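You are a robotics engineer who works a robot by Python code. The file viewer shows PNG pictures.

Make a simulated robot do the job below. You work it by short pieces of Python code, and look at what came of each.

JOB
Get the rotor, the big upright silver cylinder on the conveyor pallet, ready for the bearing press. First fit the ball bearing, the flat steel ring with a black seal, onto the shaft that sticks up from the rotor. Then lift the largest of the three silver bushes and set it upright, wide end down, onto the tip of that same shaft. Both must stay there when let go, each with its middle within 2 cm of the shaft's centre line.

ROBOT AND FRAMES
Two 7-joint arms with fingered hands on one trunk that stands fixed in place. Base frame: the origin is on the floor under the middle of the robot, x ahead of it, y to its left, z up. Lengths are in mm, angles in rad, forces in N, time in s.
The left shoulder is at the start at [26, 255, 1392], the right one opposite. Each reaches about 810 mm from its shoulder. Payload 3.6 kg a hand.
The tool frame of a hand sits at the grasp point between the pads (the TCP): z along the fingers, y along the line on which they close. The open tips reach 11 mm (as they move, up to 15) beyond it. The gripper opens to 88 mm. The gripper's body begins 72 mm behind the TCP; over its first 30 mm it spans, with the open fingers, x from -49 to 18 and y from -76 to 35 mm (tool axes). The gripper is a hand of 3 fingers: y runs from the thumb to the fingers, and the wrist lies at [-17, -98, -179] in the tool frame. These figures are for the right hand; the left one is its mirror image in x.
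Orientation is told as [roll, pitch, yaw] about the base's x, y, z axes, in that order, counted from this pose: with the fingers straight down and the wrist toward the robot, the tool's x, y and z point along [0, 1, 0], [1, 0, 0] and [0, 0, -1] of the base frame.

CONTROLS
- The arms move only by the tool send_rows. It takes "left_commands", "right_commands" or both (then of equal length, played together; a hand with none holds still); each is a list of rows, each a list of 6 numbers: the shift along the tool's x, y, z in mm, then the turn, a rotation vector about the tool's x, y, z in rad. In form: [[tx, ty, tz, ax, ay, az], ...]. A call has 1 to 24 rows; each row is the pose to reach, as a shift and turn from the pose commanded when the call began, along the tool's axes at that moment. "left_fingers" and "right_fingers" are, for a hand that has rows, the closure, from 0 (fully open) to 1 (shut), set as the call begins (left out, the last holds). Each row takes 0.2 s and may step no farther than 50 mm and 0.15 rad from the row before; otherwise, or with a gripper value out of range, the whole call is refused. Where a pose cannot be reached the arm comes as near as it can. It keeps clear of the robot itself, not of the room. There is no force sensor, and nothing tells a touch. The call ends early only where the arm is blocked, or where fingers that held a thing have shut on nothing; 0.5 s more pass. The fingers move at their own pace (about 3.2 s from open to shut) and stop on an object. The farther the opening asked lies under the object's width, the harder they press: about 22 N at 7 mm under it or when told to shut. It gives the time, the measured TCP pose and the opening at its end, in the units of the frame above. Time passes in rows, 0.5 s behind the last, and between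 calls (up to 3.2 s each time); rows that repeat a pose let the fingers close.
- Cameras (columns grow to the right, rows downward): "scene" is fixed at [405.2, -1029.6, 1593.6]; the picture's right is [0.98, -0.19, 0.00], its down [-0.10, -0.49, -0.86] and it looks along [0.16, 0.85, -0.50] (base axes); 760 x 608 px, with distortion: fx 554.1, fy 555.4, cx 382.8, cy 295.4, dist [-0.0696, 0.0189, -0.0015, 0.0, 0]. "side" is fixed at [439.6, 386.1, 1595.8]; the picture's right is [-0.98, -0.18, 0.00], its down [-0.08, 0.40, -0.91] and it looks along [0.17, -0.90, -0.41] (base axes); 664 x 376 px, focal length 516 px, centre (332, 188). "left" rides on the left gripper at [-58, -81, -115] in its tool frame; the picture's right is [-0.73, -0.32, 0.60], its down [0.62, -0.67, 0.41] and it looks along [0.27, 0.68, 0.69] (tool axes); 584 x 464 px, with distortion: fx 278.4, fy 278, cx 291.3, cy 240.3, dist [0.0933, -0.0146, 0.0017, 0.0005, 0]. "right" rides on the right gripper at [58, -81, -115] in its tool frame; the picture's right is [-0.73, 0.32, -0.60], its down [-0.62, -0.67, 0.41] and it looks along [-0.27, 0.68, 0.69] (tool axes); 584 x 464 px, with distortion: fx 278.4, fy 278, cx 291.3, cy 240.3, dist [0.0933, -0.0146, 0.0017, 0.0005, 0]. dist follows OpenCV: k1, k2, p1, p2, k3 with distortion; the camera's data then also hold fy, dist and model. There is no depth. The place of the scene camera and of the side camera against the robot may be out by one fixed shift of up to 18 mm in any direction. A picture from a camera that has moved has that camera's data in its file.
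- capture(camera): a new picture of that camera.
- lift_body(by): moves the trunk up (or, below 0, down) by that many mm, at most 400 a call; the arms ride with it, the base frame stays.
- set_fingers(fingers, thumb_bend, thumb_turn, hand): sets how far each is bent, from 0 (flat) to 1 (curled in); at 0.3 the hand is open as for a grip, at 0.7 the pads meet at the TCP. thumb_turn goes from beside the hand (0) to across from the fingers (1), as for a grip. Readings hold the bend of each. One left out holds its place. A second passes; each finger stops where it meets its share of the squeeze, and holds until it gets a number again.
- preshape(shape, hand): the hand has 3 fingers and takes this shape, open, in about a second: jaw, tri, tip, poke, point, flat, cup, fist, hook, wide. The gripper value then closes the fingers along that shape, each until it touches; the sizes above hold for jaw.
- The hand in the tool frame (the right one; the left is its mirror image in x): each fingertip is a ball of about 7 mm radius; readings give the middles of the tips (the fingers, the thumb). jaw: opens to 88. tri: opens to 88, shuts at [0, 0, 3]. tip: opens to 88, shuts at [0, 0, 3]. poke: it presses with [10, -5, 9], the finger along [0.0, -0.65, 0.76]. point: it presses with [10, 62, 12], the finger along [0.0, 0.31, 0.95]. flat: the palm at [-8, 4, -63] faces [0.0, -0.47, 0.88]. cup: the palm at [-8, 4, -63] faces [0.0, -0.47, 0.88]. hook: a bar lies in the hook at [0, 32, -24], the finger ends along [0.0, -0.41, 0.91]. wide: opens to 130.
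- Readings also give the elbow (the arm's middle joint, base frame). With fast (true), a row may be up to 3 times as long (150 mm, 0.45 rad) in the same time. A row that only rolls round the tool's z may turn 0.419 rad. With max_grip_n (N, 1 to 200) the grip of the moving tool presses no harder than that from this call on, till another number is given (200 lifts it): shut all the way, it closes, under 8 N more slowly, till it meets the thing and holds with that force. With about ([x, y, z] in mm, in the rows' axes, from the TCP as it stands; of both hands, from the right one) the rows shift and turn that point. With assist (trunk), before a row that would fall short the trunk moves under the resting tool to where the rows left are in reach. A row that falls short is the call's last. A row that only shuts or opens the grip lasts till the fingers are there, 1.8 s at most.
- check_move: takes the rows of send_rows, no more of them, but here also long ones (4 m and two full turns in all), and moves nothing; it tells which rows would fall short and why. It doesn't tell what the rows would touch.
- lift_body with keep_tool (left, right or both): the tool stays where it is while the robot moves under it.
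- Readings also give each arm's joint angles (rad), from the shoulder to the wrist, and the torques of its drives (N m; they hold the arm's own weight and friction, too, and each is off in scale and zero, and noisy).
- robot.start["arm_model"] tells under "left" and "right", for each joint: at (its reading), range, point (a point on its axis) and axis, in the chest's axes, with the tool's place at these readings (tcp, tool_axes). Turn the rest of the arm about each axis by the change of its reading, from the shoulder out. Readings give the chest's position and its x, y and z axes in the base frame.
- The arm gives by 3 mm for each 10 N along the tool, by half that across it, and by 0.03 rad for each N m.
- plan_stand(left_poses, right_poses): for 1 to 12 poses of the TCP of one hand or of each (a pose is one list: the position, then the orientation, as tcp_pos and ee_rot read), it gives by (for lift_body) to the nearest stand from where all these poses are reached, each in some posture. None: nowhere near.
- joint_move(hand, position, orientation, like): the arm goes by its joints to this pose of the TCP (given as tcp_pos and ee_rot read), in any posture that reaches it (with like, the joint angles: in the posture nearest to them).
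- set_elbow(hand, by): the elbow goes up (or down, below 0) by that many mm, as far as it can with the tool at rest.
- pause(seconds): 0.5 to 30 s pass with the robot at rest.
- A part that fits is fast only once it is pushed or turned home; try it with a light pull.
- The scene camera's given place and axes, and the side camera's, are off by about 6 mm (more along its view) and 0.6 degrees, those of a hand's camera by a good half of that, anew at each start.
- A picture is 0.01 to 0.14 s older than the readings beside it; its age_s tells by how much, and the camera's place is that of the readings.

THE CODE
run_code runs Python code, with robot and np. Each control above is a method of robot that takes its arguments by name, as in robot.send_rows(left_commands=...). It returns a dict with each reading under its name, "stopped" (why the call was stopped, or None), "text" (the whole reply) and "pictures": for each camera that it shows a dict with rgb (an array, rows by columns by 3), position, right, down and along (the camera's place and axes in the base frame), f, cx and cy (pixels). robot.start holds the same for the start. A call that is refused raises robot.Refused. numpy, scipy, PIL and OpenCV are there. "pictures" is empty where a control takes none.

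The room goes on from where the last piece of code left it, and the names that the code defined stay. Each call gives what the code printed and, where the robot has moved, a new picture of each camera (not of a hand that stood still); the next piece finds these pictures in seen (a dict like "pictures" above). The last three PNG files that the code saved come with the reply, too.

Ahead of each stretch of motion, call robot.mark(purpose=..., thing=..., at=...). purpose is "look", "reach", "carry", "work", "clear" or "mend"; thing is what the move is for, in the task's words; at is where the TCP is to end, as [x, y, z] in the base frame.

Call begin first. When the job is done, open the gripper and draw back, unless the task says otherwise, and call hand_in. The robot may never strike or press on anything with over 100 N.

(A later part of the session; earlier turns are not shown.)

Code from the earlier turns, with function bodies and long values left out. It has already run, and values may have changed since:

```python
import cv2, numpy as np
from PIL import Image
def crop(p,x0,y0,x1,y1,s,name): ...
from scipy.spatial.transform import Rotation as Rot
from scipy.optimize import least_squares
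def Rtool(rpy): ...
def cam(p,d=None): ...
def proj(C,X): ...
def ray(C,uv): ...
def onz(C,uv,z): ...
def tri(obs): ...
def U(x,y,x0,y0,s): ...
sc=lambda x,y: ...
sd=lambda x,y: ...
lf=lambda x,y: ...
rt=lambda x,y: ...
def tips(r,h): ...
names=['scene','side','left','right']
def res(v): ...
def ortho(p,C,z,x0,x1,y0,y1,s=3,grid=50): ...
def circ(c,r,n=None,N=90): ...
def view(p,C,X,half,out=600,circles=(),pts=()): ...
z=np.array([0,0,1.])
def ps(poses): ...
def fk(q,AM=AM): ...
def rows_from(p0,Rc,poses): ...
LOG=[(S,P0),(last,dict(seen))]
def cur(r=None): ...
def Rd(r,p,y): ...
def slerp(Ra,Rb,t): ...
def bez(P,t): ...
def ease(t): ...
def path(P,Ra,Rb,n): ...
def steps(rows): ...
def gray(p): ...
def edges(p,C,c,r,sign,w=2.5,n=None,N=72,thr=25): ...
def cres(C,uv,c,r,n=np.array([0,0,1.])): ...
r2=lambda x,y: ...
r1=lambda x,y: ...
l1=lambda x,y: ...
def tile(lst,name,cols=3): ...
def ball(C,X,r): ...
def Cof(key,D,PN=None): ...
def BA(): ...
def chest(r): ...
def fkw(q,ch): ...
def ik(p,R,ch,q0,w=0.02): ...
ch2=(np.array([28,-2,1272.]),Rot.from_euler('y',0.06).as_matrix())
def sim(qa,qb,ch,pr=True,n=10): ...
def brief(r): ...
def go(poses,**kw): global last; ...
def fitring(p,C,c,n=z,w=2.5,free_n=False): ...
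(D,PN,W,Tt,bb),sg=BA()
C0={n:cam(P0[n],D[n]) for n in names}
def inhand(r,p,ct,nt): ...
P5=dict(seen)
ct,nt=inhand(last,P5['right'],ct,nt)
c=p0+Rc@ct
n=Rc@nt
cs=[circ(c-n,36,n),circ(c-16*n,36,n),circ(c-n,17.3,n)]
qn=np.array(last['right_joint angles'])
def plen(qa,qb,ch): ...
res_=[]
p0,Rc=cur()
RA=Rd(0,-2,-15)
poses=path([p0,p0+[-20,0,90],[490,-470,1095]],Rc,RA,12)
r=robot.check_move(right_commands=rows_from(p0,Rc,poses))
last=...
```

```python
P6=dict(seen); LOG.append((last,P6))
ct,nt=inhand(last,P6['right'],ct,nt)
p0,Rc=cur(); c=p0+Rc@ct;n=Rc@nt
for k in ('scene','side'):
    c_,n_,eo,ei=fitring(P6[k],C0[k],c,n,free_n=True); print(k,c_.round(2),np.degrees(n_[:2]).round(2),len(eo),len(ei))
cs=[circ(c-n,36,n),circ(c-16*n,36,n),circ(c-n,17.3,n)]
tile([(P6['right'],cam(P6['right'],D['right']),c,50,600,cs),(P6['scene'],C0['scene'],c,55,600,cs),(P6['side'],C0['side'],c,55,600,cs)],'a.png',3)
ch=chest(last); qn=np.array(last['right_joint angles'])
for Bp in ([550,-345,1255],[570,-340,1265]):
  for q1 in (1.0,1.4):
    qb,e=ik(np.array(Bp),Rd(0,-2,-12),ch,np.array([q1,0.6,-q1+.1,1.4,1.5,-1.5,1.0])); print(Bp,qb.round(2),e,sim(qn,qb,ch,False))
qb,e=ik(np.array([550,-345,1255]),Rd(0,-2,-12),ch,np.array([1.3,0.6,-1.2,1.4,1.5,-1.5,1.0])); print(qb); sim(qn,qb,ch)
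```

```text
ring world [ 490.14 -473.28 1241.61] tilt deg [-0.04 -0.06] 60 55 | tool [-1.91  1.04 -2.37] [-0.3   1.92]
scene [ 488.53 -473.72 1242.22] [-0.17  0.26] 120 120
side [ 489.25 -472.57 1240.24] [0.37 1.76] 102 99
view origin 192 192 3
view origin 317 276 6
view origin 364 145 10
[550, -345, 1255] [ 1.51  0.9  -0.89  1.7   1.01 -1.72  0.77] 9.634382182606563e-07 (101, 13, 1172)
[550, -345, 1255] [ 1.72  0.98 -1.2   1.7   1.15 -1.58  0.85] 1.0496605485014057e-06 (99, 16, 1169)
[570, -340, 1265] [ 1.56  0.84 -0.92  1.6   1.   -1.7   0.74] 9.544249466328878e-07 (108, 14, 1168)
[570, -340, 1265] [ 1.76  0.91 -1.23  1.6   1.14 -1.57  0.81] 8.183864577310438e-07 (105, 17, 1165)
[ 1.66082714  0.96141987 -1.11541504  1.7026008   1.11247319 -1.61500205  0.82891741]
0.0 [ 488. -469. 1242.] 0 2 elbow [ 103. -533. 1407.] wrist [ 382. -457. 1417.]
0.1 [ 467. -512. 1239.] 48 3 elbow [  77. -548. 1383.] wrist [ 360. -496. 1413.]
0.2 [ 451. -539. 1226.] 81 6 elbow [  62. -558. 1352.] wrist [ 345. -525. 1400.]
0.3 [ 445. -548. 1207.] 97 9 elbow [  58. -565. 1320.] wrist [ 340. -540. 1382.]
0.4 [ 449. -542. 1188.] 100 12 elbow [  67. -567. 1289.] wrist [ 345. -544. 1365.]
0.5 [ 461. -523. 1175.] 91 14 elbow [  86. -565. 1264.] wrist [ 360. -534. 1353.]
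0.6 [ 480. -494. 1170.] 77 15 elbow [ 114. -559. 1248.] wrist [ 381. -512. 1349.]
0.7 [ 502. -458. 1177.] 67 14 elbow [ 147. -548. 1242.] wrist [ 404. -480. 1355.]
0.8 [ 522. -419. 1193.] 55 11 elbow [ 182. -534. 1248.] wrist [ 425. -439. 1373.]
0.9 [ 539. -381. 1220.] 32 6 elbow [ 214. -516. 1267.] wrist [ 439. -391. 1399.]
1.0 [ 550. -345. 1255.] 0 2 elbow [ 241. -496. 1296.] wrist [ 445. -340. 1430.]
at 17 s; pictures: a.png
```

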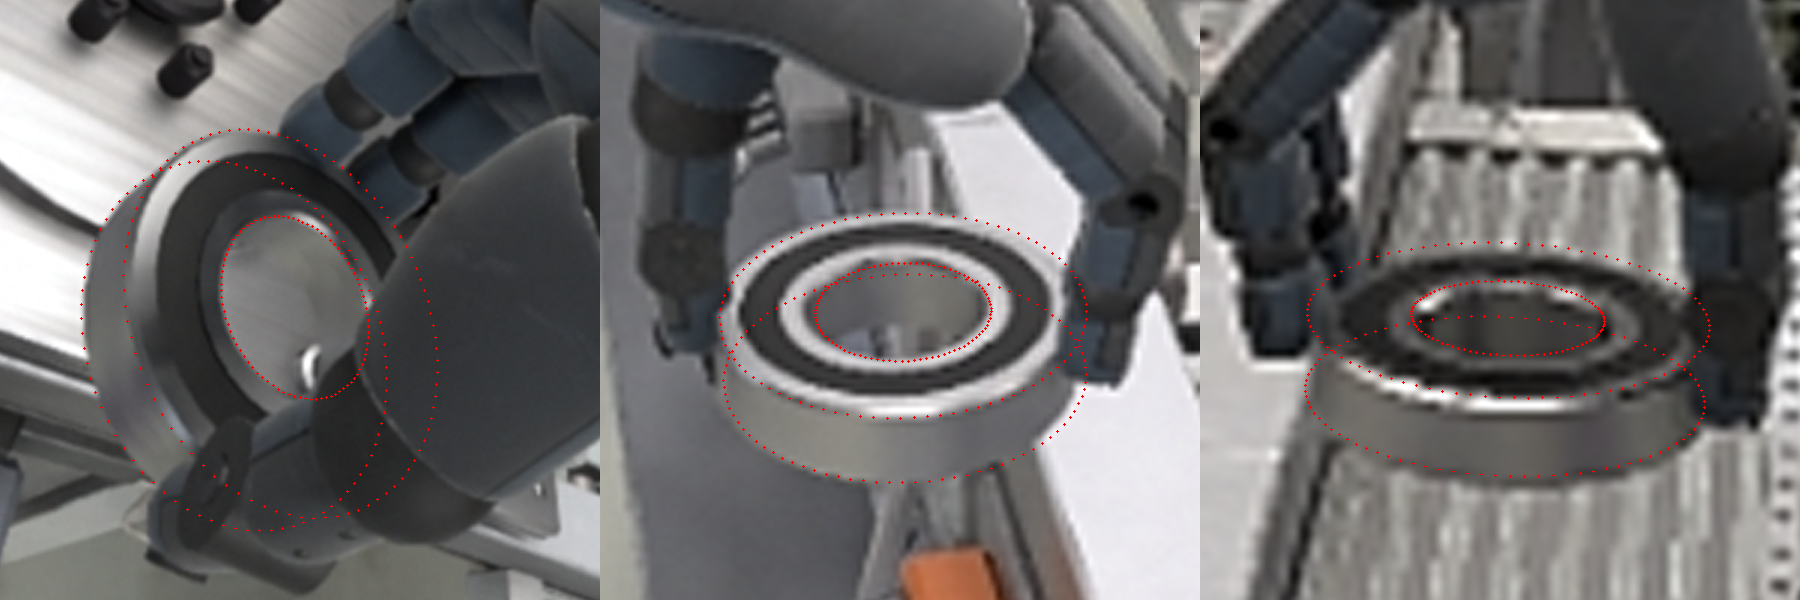

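```python
for Bp in ([550,-345,1255],[530,-360,1260],[530,-360,1280],[520,-380,1270],[540,-350,1290],[510,-360,1265]):
  for q1 in (0.4,1.0):
    qb,e=ik(np.array(Bp),Rd(0,-2,-12),ch,np.array([q1,0.6,-q1+.1,1.4,1.5,-1.5,1.0])); print(Bp,qb.round(2),round(e,2),sim(qn,qb,ch,False,20))
```

```text
[550, -345, 1255] [ 1.33  0.77 -0.59  1.7   0.83 -1.87  0.65] 0.0 (106, 9, 1171)
[550, -345, 1255] [ 1.51  0.9  -0.89  1.7   1.01 -1.72  0.77] 0.0 (101, 13, 1172)
[530, -360, 1260] [ 1.3   0.83 -0.54  1.77  0.87 -1.9   0.65] 0.0 (100, 8, 1183)
[530, -360, 1260] [ 1.48  0.97 -0.84  1.77  1.05 -1.74  0.76] 0.0 (96, 11, 1184)
[530, -360, 1280] [ 1.37  0.81 -0.55  1.73  0.88 -1.93  0.64] 0.0 (100, 9, 1191)
[530, -360, 1280] [ 1.54  0.94 -0.85  1.73  1.06 -1.77  0.75] 0.0 (96, 12, 1192)
[520, -380, 1270] [ 1.31  0.87 -0.51  1.76  0.91 -1.91  0.62] 0.0 (98, 8, 1195)
[520, -380, 1270] [ 1.49  1.01 -0.81  1.76  1.08 -1.75  0.72] 0.0 (95, 10, 1196)
[540, -350, 1290] [ 1.42  0.77 -0.59  1.68  0.87 -1.93  0.63] 0.0 (104, 10, 1189)
[540, -350, 1290] [ 1.59  0.9  -0.87  1.68  1.05 -1.78  0.74] 0.0 (99, 13, 1189)
[510, -360, 1265] [ 1.29  0.86 -0.51  1.84  0.91 -1.94  0.68] 0.0 (93, 8, 1190)
[510, -360, 1265] [ 1.47  1.   -0.81  1.84  1.08 -1.78  0.79] 0.0 (90, 11, 1192)
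at 17 s; pictures: none, as the robot has not moved
```

```python
Bp=np.array([525,-370,1278.])
qb,e=ik(Bp,Rd(0,-2,-12),ch,np.array([1.0,0.6,-.9,1.4,1.5,-1.5,1.0])); print(qb,sim(qn,qb,ch,False,20))
robot.mark(purpose='carry',thing='ball bearing',at=[724,-282,1165])
try:
    last=robot.joint_move(hand='right',position=list(Bp),orientation=list(np.radians([0,-2,-12])),like=list(map(float,qb))); brief(last)
except robot.Refused as ex: print('refused',ex)
```

```text
[ 1.52338645  0.97393185 -0.82814913  1.7412444   1.07001507 -1.76803904  0.73101771] (96, 11, 1195)
refused it found no way there; nothing moved
at 17 s; pictures: scene, side
```

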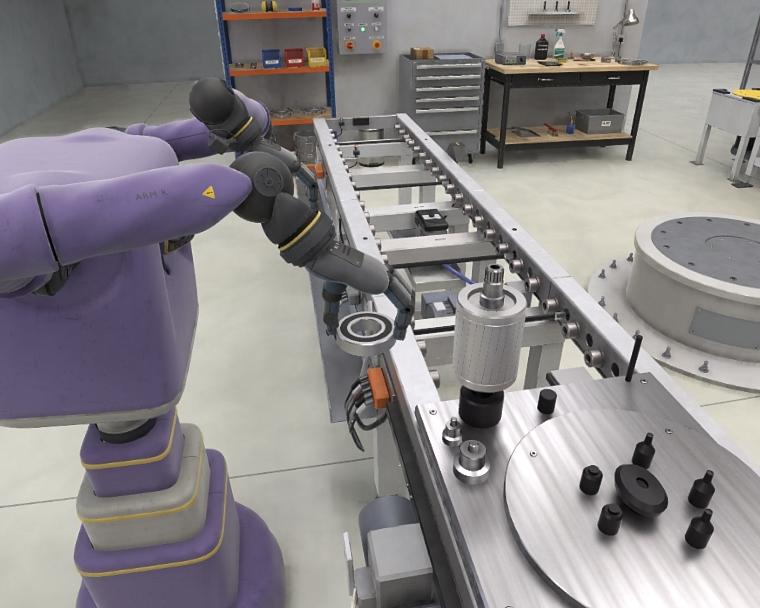

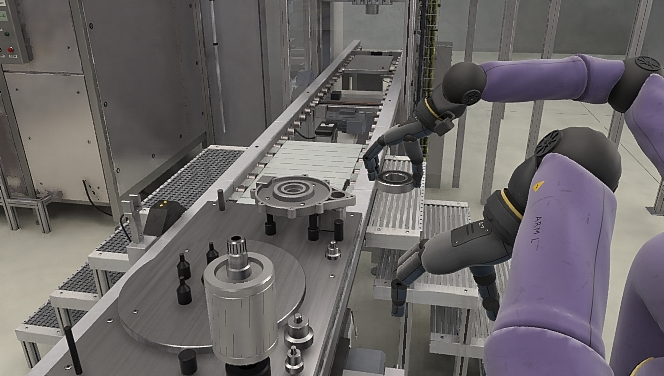

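```python
cands=[]
for Bp in ([490,-420,1250],[490,-420,1280],[500,-400,1230],[510,-400,1210],[530,-380,1210],[480,-400,1250],[490,-450,1260]):
  for q1 in (0.3,0.9):
    qb,e=ik(np.array(Bp),Rd(0,-2,-13),ch,np.array([q1,0.8,-q1+.3,1.4,1.5,-1.5,0.8])); print(Bp,qb.round(2),round(e,2),sim(qn,qb,ch,False,20)); cands.append((Bp,qb))
p0,Rc=cur()
for M in ([500,-400,1300],[480,-420,1350],[480,-450,1400],[450,-420,1300],[420,-400,1280],[440,-350,1330]):
    r=robot.check_move(right_commands=rows_from(p0,Rc,[(M,Rd(0,-2,-12)),([620,-330,1280],Rd(0,-2,-12)),([724,-282,1222],Rd(0,-2,-12))]))
    print(M,r['text'].split('\n')[0][:140])
```

```text
[490, -420, 1250] [ 1.12  0.97 -0.32  1.86  0.93 -1.9   0.57] 0.0 (93, 4, 1205)
[490, -420, 1250] [ 1.25  1.12 -0.57  1.86  1.07 -1.75  0.67] 0.0 (90, 6, 1206)
[490, -420, 1280] [ 1.23  0.94 -0.35  1.8   0.94 -1.96  0.55] 0.0 (97, 5, 1218)
[490, -420, 1280] [ 1.36  1.08 -0.59  1.8   1.08 -1.82  0.64] 0.0 (94, 7, 1218)
[500, -400, 1230] [ 1.08  0.93 -0.35  1.88  0.89 -1.88  0.61] 0.0 (94, 4, 1187)
[500, -400, 1230] [ 1.22  1.08 -0.6   1.88  1.03 -1.73  0.72] 0.0 (90, 6, 1189)
[510, -400, 1210] [ 1.03  0.92 -0.35  1.87  0.85 -1.83  0.61] 0.0 (98, 4, 1174)
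[510, -400, 1210] [ 1.18  1.08 -0.62  1.87  1.   -1.68  0.72] 0.0 (95, 6, 1176)
[530, -380, 1210] [ 1.09  0.85 -0.42  1.82  0.8  -1.83  0.62] 0.0 (105, 5, 1163)
[530, -380, 1210] [ 1.24  0.99 -0.68  1.82  0.95 -1.69  0.73] 0.0 (101, 7, 1165)
[480, -400, 1250] [ 1.12  0.96 -0.33  1.93  0.94 -1.94  0.64] 0.0 (88, 4, 1202)
[480, -400, 1250] [ 1.26  1.11 -0.57  1.93  1.08 -1.79  0.73] 0.0 (85, 6, 1204)
[490, -450, 1260] [ 1.13  1.01 -0.3   1.78  0.96 -1.87  0.49] 0.0 (100, 4, 1218)
[490, -450, 1260] [ 1.27  1.15 -0.55  1.78  1.1  -1.73  0.58] 0.0 (97, 5, 1218)
[500, -400, 1300] right hand would fall short: row 3 (row 3: joint 1, 2 at its end (1 is at the shoulder); short by 64.0 mm and 0.0 rad; another posture of th
[480, -420, 1350] right hand would fall short: row 3 (row 3: joint 1, 2 at its end (1 is at the shoulder); short by 63.0 mm and 0.0 rad; another posture of th
[480, -450, 1400] right hand would fall short: row 3 (row 3: joint 1, 2 at its end (1 is at the shoulder); short by 63.0 mm and 0.0 rad; another posture of th
[450, -420, 1300] right hand would fall short: row 3 (row 3: joint 1, 2 at its end (1 is at the shoulder); short by 63.0 mm and 0.0 rad; another posture of th
[420, -400, 1280] right hand would fall short: row 3 (row 3: joint 1, 2 at its end (1 is at the shoulder); short by 63.0 mm and 0.0 rad; another posture of th
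[440, -350, 1330] right hand would fall short: row 3 (row 3: joint 1, 2 at its end (1 is at the shoulder); short by 63.0 mm and 0.0 rad; another posture of th
at 17 s; pictures: scene, side
```

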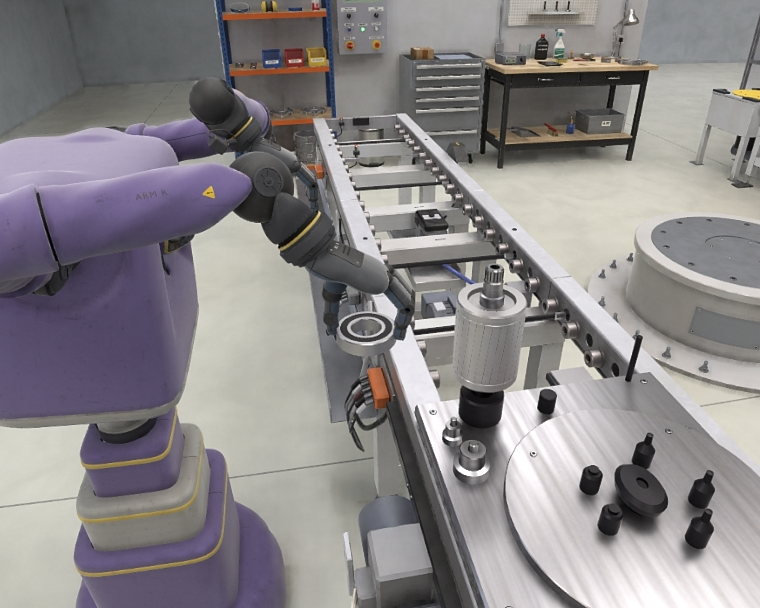

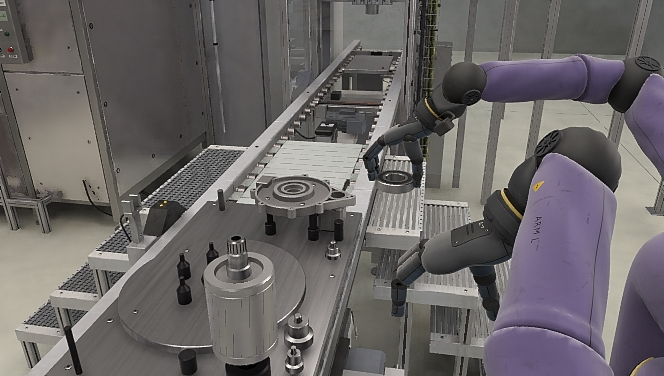

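```python
Bp=np.array([495,-420,1280.])
qb,e=ik(Bp,Rd(0,-2,-13),ch,np.array([1.0,0.8,-.7,1.4,1.5,-1.5,.8])); print(qb,sim(qn,qb,ch,False,20))
robot.mark(purpose='carry',thing='ball bearing',at=[724,-282,1165])
try:
    last=robot.joint_move(hand='right',position=list(Bp),orientation=list(np.radians([0,-2,-13])),like=list(map(float,qb))); brief(last)
except robot.Refused as ex: print('refused',ex)
```

```text
[ 1.41140293  1.09298649 -0.66498894  1.78574426  1.10147296 -1.78818677  0.64521298] (95, 8, 1217)
refused it found no way there; nothing moved
at 17 s; pictures: scene, side
```

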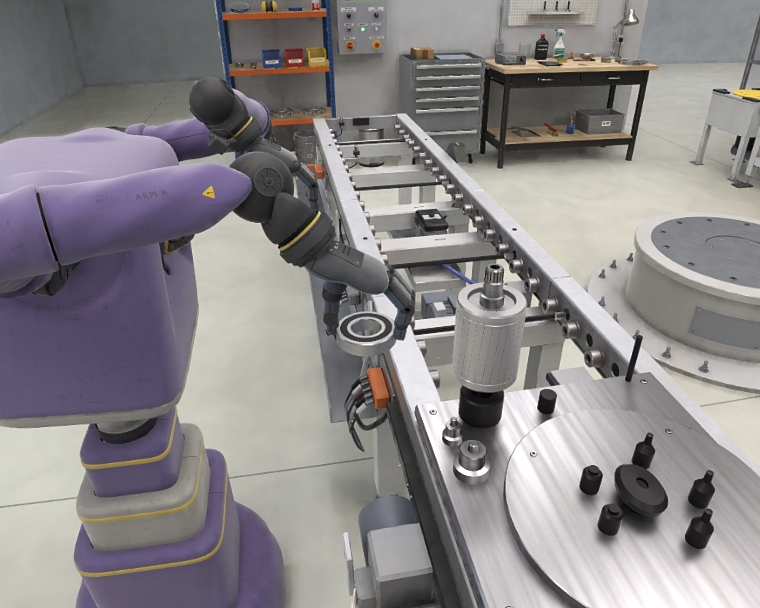

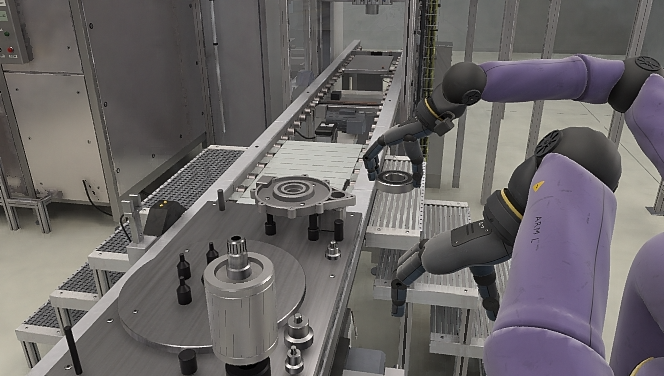

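```python
robot.mark(purpose='carry',thing='ball bearing',at=[724,-282,1165])
done=False
for Bp,q1 in (([495,-420,1280],1.8),([500,-400,1240],1.6),([510,-400,1200],1.4),([490,-420,1320],2.0),([480,-420,1250],1.3),([540,-350,1330],1.8)):
    qb,e=ik(np.array(Bp,float),Rd(0,-2,-13),ch,np.array([q1,1.0,-q1+.2,1.4,1.5,-1.3,.8])); sm=sim(qn,qb,ch,False,20); print(Bp,qb.round(2),sm)
    try:
        last=robot.joint_move(hand='right',position=[float(v) for v in Bp],orientation=[0.0,-0.035,-0.227],like=list(map(float,qb))); brief(last); done=True; break
    except robot.Refused as ex: print('refused',ex)
```

```text
[495, -420, 1280] [ 2.04  1.23 -1.5   1.79  1.33 -1.51  0.75] (100, 14, 1203)
stopped None
t 22.4
right_tcp_pos [494.8, -420.4, 1279.7]
right_ee_rot [0.003, -0.033, -0.225]
right_opening 65.1
right_bend [0.41, 0.4, 0.99]
right_fingertips [[9.6, 39.0, 3.6], [-10.3, 39.0, 5.0], [0.2, -40.8, 3.0]]
right_joint angles [1.984, 1.229, -1.414, 1.791, 1.321, -1.538, 0.745]
right_joint torques [10.43, -4.45, 8.91, -1.34, -0.68, 0.35, 0.02]
right_elbow [163.6, -540.7, 1324.2]
chest position [25.9, -2.0, 1276.2]
at 22 s; pictures: scene, right, side
```

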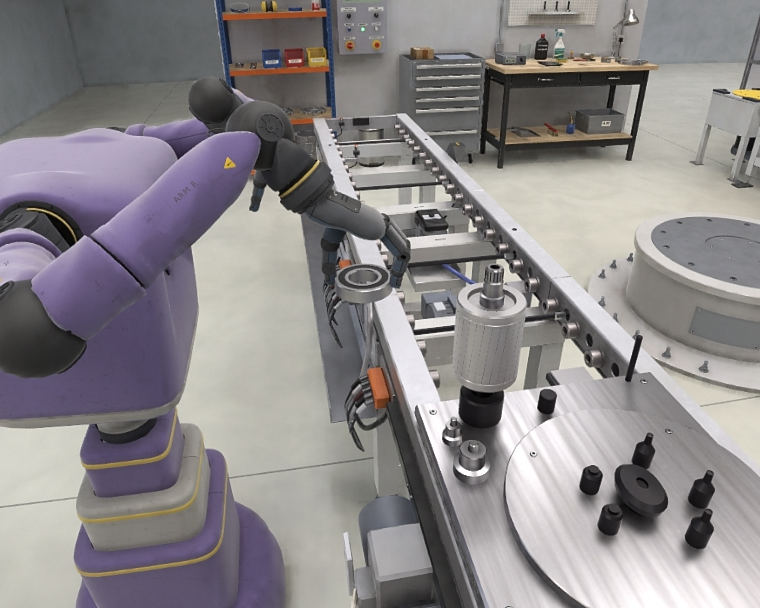

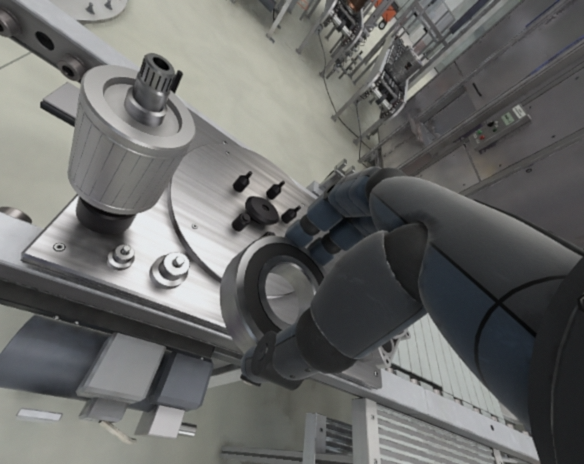

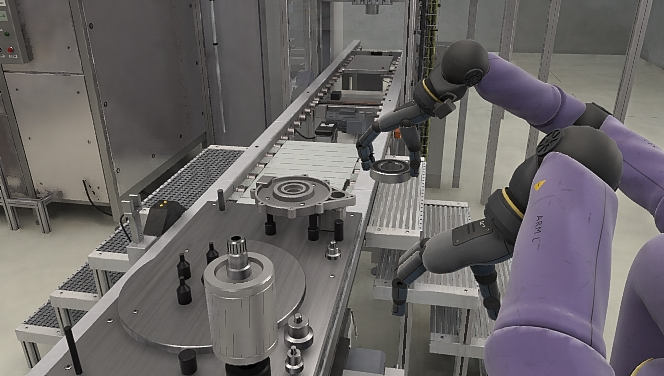

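```python
P7=dict(seen); LOG.append((last,P7))
ct,nt=inhand(last,P7['right'],ct,nt)
T=W['tip'].copy(); p0,Rc=cur()
def level(Rn,nt):
    n=Rn@nt; ax=np.cross(n,z); return Rot.from_rotvec(ax).as_matrix()@Rn
RH=level(Rd(0,-2,-12),nt)
H=T+[0,0,25]-RH@ct; print(H)
poses=path([p0,[600,-350,1275],H+[-15,-10,40],H],Rc,RH,12)
r=robot.check_move(right_commands=rows_from(p0,Rc,poses+[(H-[0,0,30],RH),(H-[0,0,60],RH)])); print(r['text'])
if r['text'].startswith('every'):
    robot.mark(purpose='carry',thing='ball bearing',at=[724,-282,1165]); go(poses)
```

```text
ring world [ 495.66 -423.33 1282.69] tilt deg [ 0.22 -0.5 ] 52 46 | tool [-2.66  1.59 -2.95] [-0.27  2.22]
[ 722.98016808 -279.11787262 1220.98566729]
every row is in reach
right fingertips at the last pose, as now bent (base frame): [[764.0, -278.0, 1159.0], [760.0, -298.0, 1159.0], [684.0, -271.0, 1156.0]]
steps (np.float64(35.2), np.float64(0.002))
stopped None
t 25.6
right_tcp_pos [723.5, -279.7, 1222.0]
right_ee_rot [-0.008, -0.038, -0.219]
right_opening 65.1
right_bend [0.41, 0.4, 0.99]
right_fingertips [[9.6, 39.0, 3.6], [-10.3, 39.0, 5.0], [0.2, -40.8, 3.0]]
right_joint angles [1.813, 0.347, -1.477, 0.668, 1.194, -1.218, 0.565]
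right_joint torques [19.69, -0.42, 5.2, 0.73, -0.56, 0.43, 0.05]
right_elbow [338.7, -336.4, 1334.8]
chest position [26.4, -2.2, 1275.4]
at 26 s; pictures: scene, right, side
```

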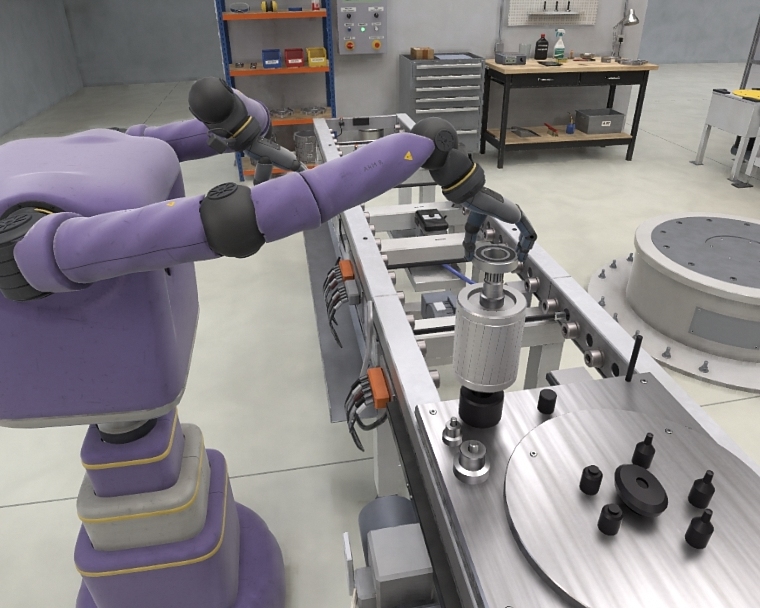

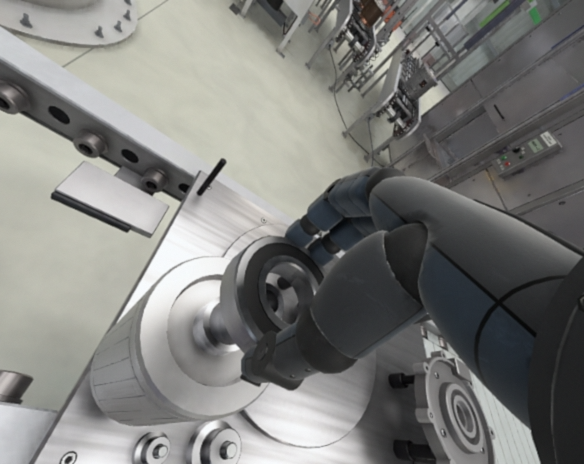

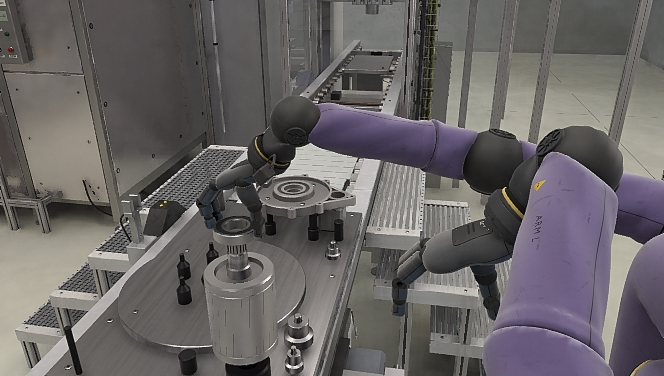

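```python
def grab(cs=names,n=4):
    P={}
    for k in cs:
        l=[robot.capture(camera=k)['pictures'][k] for _ in range(n)]
        p=dict(l[0]); p['rgb']=np.mean([a['rgb'] for a in l],0).round().astype(np.uint8); P[k]=p
    return P
P8=grab(); LOG.append((last,P8)); print(len(LOG)-1)
ct,nt=inhand(last,P8['right'],ct,nt)
p0,Rc=cur(); c=p0+Rc@ct;n=Rc@nt
CC={k:cam(P8[k],D[k]) for k in names}
for k in ('scene','side'):
    c_,n_,eo,ei=fitring(P8[k],CC[k],c,n,free_n=True); print(k,c_.round(2),np.degrees(n_[:2]).round(2),len(eo),len(ei))
cs=[circ(c-n,36,n,60),circ(c-16*n,36,n,60),circ(c-n,17.3,n,40),circ(T,7.5,N=20),circ(T-2*z,14.5,N=30),circ(T-25*z,16,N=30),circ(T-66*z,19.5,N=30),circ(T-59*z,39.5,N=60)]
tile([(P8[k],CC[k],T-15*z,58,750,cs) for k in names],'a.png',2)
```

```text
8
ring world [ 723.95 -281.94 1223.91] tilt deg [0.07 0.01] 53 54 | tool [-2.11  1.   -1.86] [-0.43  2.24]
scene [ 724.41 -277.75 1220.85] [-0.26 -0.39] 114 120
side [ 722.78 -282.68 1222.  ] [-0.66  0.47] 74 119
view origin 456 238 10
view origin 199 208 10
view origin 320 -31 8
view origin 161 218 4
at 26 s; pictures: a.png
```

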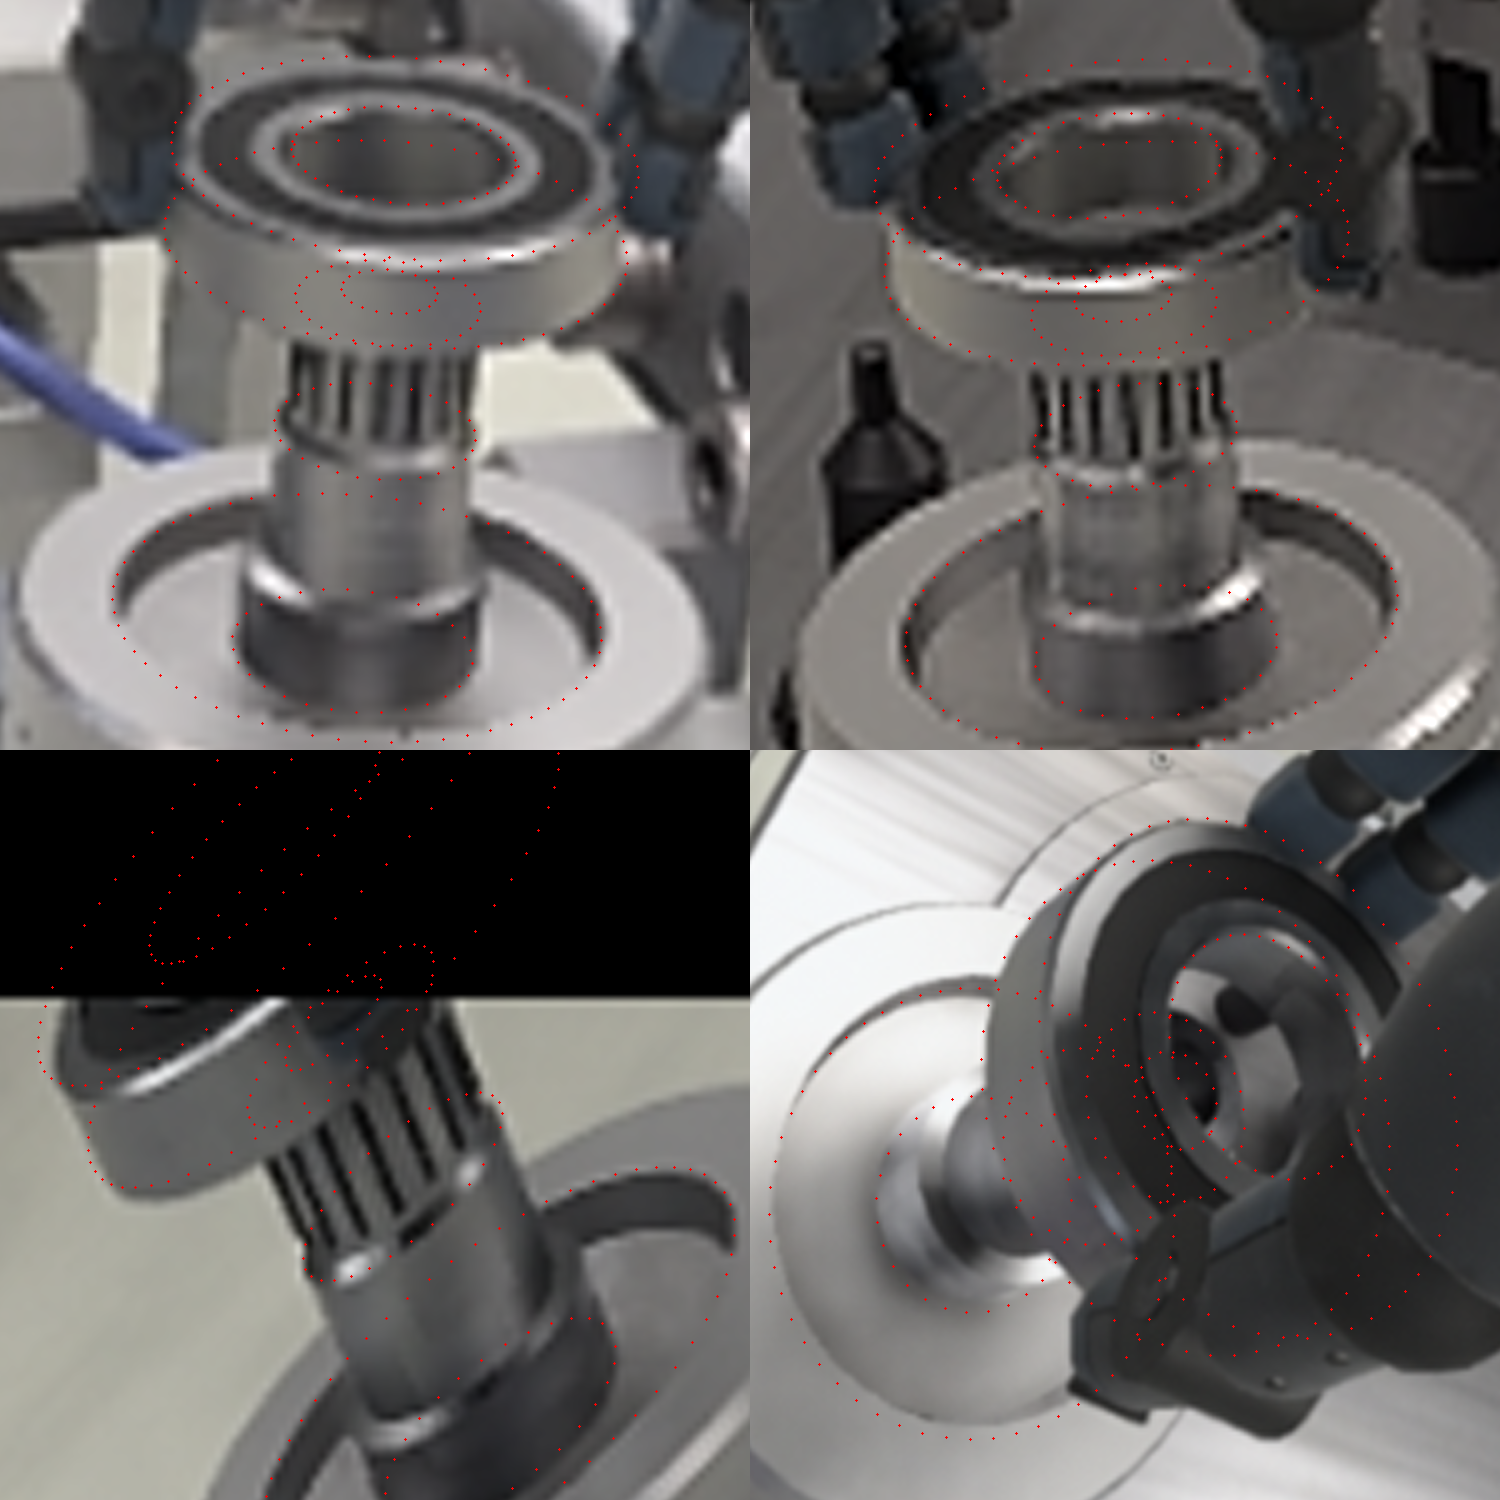

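```python
HE={}
for key in ((0,'scene'),(0,'side'),(0,'left'),(0,'right'),(7,'right'),(7,'scene'),(7,'side'),(8,'right')):
    p=LOG[key[0]][1][key[1]]; C=Cof(key,D); cc=T.copy()
    for it in range(2):
        uv=edges(p,C,cc,7.5,1,2.8,None,60,12)
        if key==(8,'right'):
            X=onz(C,uv,c[2]); uv=uv[np.linalg.norm(X-c,axis=1)<16.5]
        s_=least_squares(lambda v:np.r_[cres(C,uv,np.r_[v[:2],T[2]],v[2]),(v[2]-7.5)*(10 if key[0]==8 else .1)],np.r_[cc[:2],7.5],loss='soft_l1',f_scale=.3); cc=np.r_[s_.x[:2],T[2]]
    HE[key]=(uv,cc); print(key,len(uv),s_.x.round(2),s_.fun.std().round(2))
obs=[]
for k,key in (('scene',(7,'scene')),('side',(7,'side')),('right',(8,'right'))):
    c_,n_,eo,ei=fitring(P8[k],CC[k],c,n)
    C=dict(CC[k]); uvr=proj(C,c_)[0]
    d=ray(C,proj(C,HE[key][1]))[0]; off=(T-C['c'])-d*((T-C['c'])@d); C['c']=C['c']+off; print(k,off.round(2),c_.round(2))
    obs.append((C,uvr))
print('all',(tri(obs)-T).round(2),'scene+side',(tri(obs[:2])-T).round(2),'scene+right',(tri([obs[0],obs[2]])-T).round(2),'side+right',(tri(obs[1:])-T).round(2))
im=view(P8['right'],CC['right'],T,25,800,[circ(HE[(8,'right')][1],7.5,N=40),circ(HE[(8,'right')][1],12.5,N=40)])
Image.fromarray(np.clip(im.astype(float)*2,0,255).astype(np.uint8)).save('a.png')
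```

```text
(0, 'scene') 60 [ 724.16 -281.68    7.47] 0.09
(0, 'side') 60 [ 723.75 -280.32    7.63] 0.11
(0, 'left') 60 [ 724.05 -281.9     7.59] 0.09
(0, 'right') 60 [ 724.47 -282.42    7.25] 0.13
(7, 'right') 60 [ 726.92 -282.59    7.43] 0.08
(7, 'scene') 60 [ 724.17 -281.69    7.47] 0.09
(7, 'side') 60 [ 723.74 -280.31    7.64] 0.11
(8, 'right') 16 [ 726.61 -282.18    7.5 ] 0.09
scene [-0.17 -0.02 -0.17] [ 723.07 -280.9  1222.5 ]
side [-0.34 -0.56  0.69] [ 721.35 -279.33 1223.98]
right [-2.18 -0.4  -0.99] [ 723.95 -281.94 1223.91]
all [-1.83 -0.45 24.06] scene+side [-1.71 -0.56 24.16] scene+right [-1.83 -0.41 23.97] side+right [-2.1  -0.14 24.27]
view origin 227 264 10
at 26 s; pictures: a.png
```

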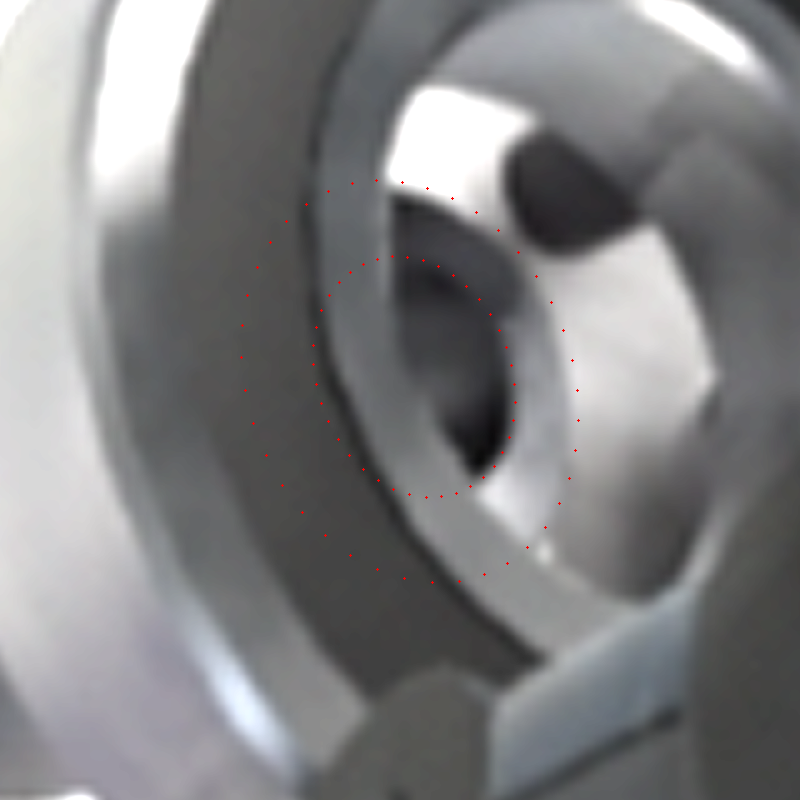

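```python
p0,Rc=cur()
robot.mark(purpose='work',thing='ball bearing onto the shaft',at=list(p0+[1.8,0.45,-57]))
go([(p0+[1.3,0.3,-2],Rc)]+[(p0+[1.8,0.45,-d],Rc) for d in (5,9,14,19,23,25)]);
P9=grab(['scene','side','right','left'],3); LOG.append((last,P9))
p0,Rc=cur(); ct,nt=inhand(last,P9['right'],ct,nt); c=p0+Rc@ct;n=Rc@nt
CC={k:cam(P9[k],D[k]) for k in names}
def ringoff(P,c,n):
    obs=[]
    for k in ('scene','side'):
        C=cam(P[k],D[k]); c_,n_,eo,ei=fitring(P[k],C,c,n); uvr=proj(C,c_)[0]
        d=ray(C,proj(C,HE[(7,k)][1]))[0]; C['c']=C['c']+(T-C['c'])-d*((T-C['c'])@d); obs.append((C,uvr))
    o=tri(obs)-T; print('ring top - tip',o.round(2)); return o
o=ringoff(P9,c+[-1.5,0,-1],n)
tile([(P9[k],CC[k],T-20*z,58,600) for k in names],'a.png',2)
```

```text
steps (np.float64(5.0), np.float64(0.0))
stopped None
t 27.3
right_tcp_pos [725.5, -279.1, 1196.4]
right_ee_rot [-0.008, -0.038, -0.218]
right_opening 65.1
right_bend [0.41, 0.4, 0.99]
right_fingertips [[9.6, 39.0, 3.6], [-10.3, 39.0, 5.0], [0.2, -40.8, 3.0]]
right_joint angles [1.768, 0.37, -1.48, 0.714, 1.169, -1.187, 0.6]
right_joint torques [18.93, -0.69, 5.6, 0.61, -0.63, 0.43, 0.06]
right_elbow [337.9, -340.6, 1320.2]
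chest position [26.4, -2.2, 1275.4]
ring world [ 726.65 -282.47 1196.77] tilt deg [-0.23  0.11] 54 50 | tool [-3.05  1.87 -0.27] [-0.4   1.93]
ring top - tip [-0.07 -0.71 -1.76]
view origin 456 240 8
view origin 199 211 8
view origin 317 -31 6
view origin 172 205 3
at 27 s; pictures: scene, right, side, a.png
```

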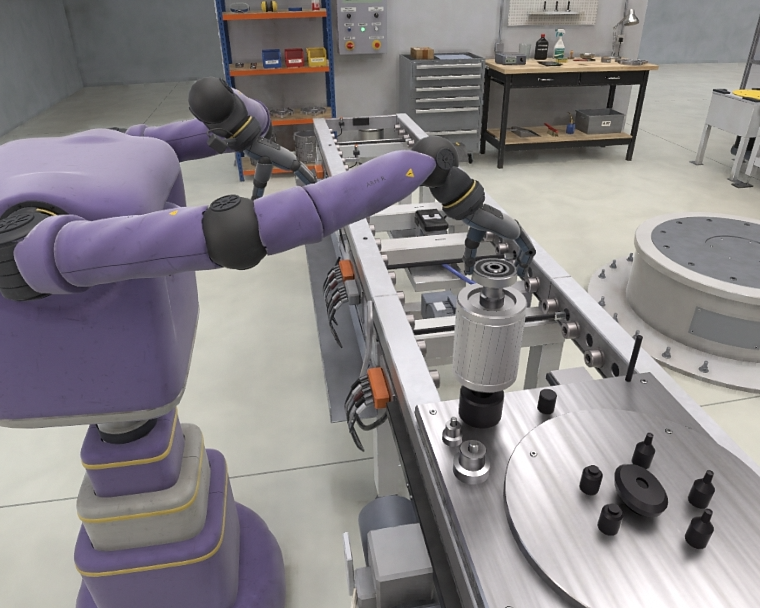

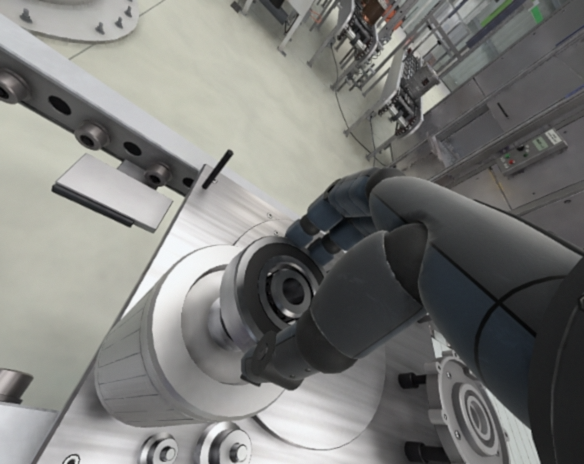

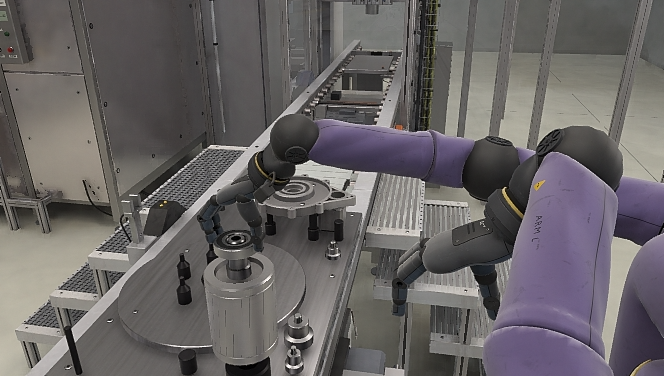

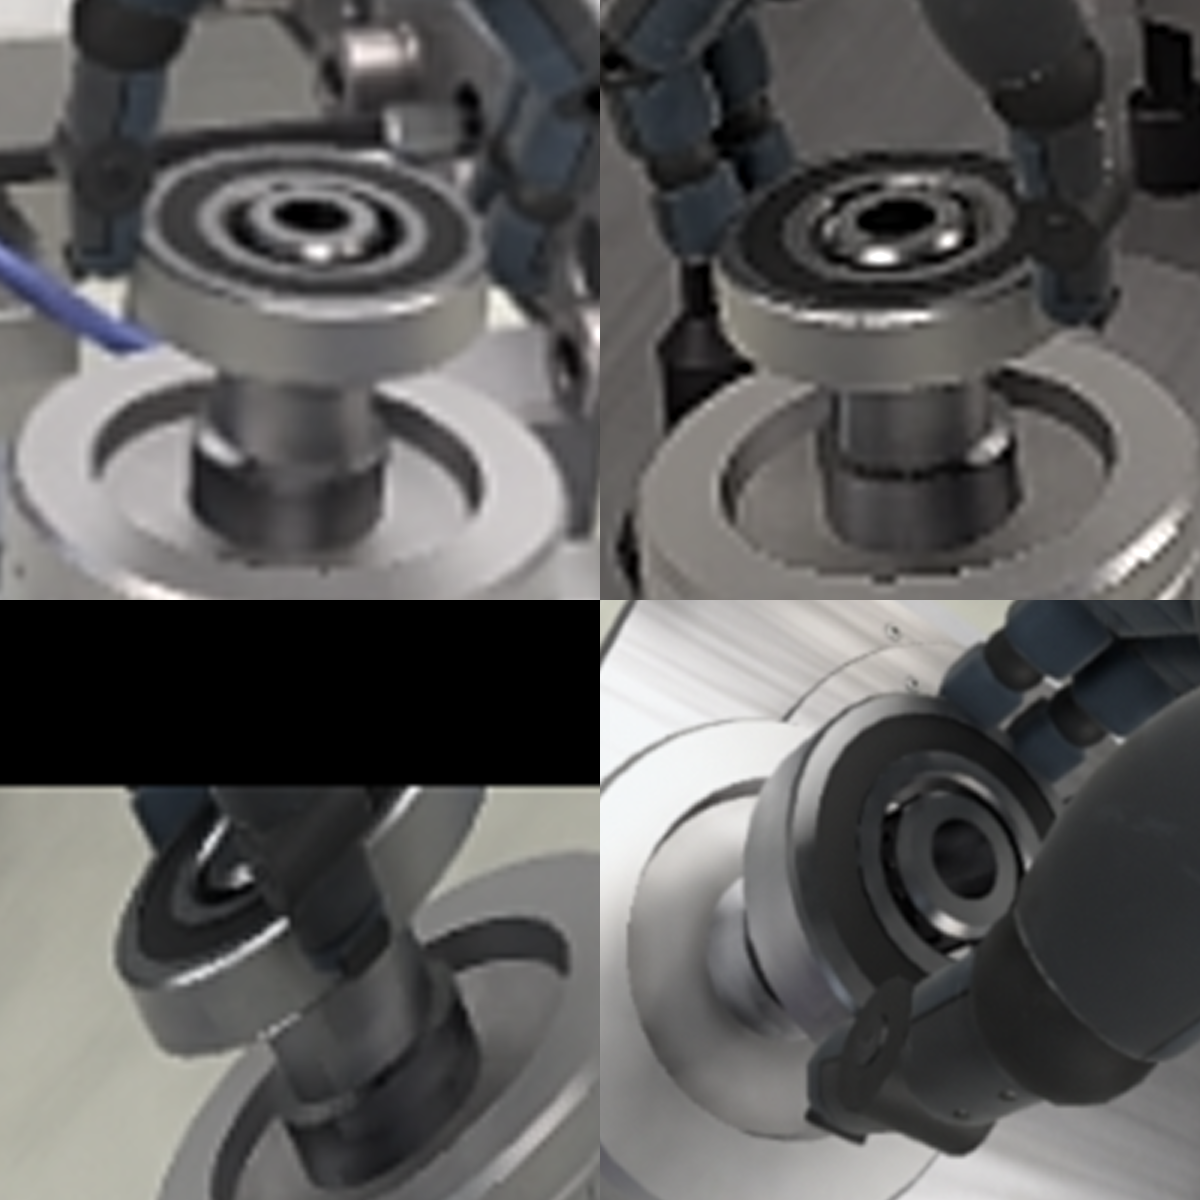

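```python
p0,Rc=cur()
robot.mark(purpose='work',thing='ball bearing onto the shaft',at=list(p0+[0,0.5,-31]))
go([(p0+[0,0.5,-d],Rc) for d in (2.5,6,10,14,18,22,26,29,31)]);
P10=grab(names,3); LOG.append((last,P10))
p0,Rc=cur(); ct,nt=inhand(last,P10['right'],ct,nt); c=p0+Rc@ct;n=Rc@nt
CC={k:cam(P10[k],D[k]) for k in names}
o=ringoff(P10,c+[-2,0,0],n)
tile([(P10[k],CC[k],T-30*z,58,600) for k in names],'a.png',2)
```

```text
steps (np.float64(4.0), np.float64(0.0))
stopped None
t 29.4
right_tcp_pos [724.9, -277.9, 1165.0]
right_ee_rot [-0.006, -0.035, -0.216]
right_opening 66.1
right_bend [0.42, 0.4, 0.98]
right_fingertips [[9.6, 39.0, 3.6], [-10.3, 39.0, 5.0], [1.6, -41.6, 3.2]]
right_joint angles [1.714, 0.393, -1.484, 0.768, 1.136, -1.15, 0.649]
right_joint torques [19.01, -0.05, 6.17, 0.75, -0.6, 0.46, 0.09]
right_elbow [336.1, -347.1, 1301.1]
chest position [26.5, -2.1, 1275.4]
ring world [ 725.71 -279.19 1166.88] tilt deg [0.12 0.78] 46 46 | tool [-1.09  1.14 -1.83] [0.45 1.95]
ring top - tip [  0.06   1.18 -33.19]
view origin 455 246 8
view origin 200 216 8
view origin 321 -23 6
view origin 148 145 2
at 29 s; pictures: scene, right, side, a.png
```

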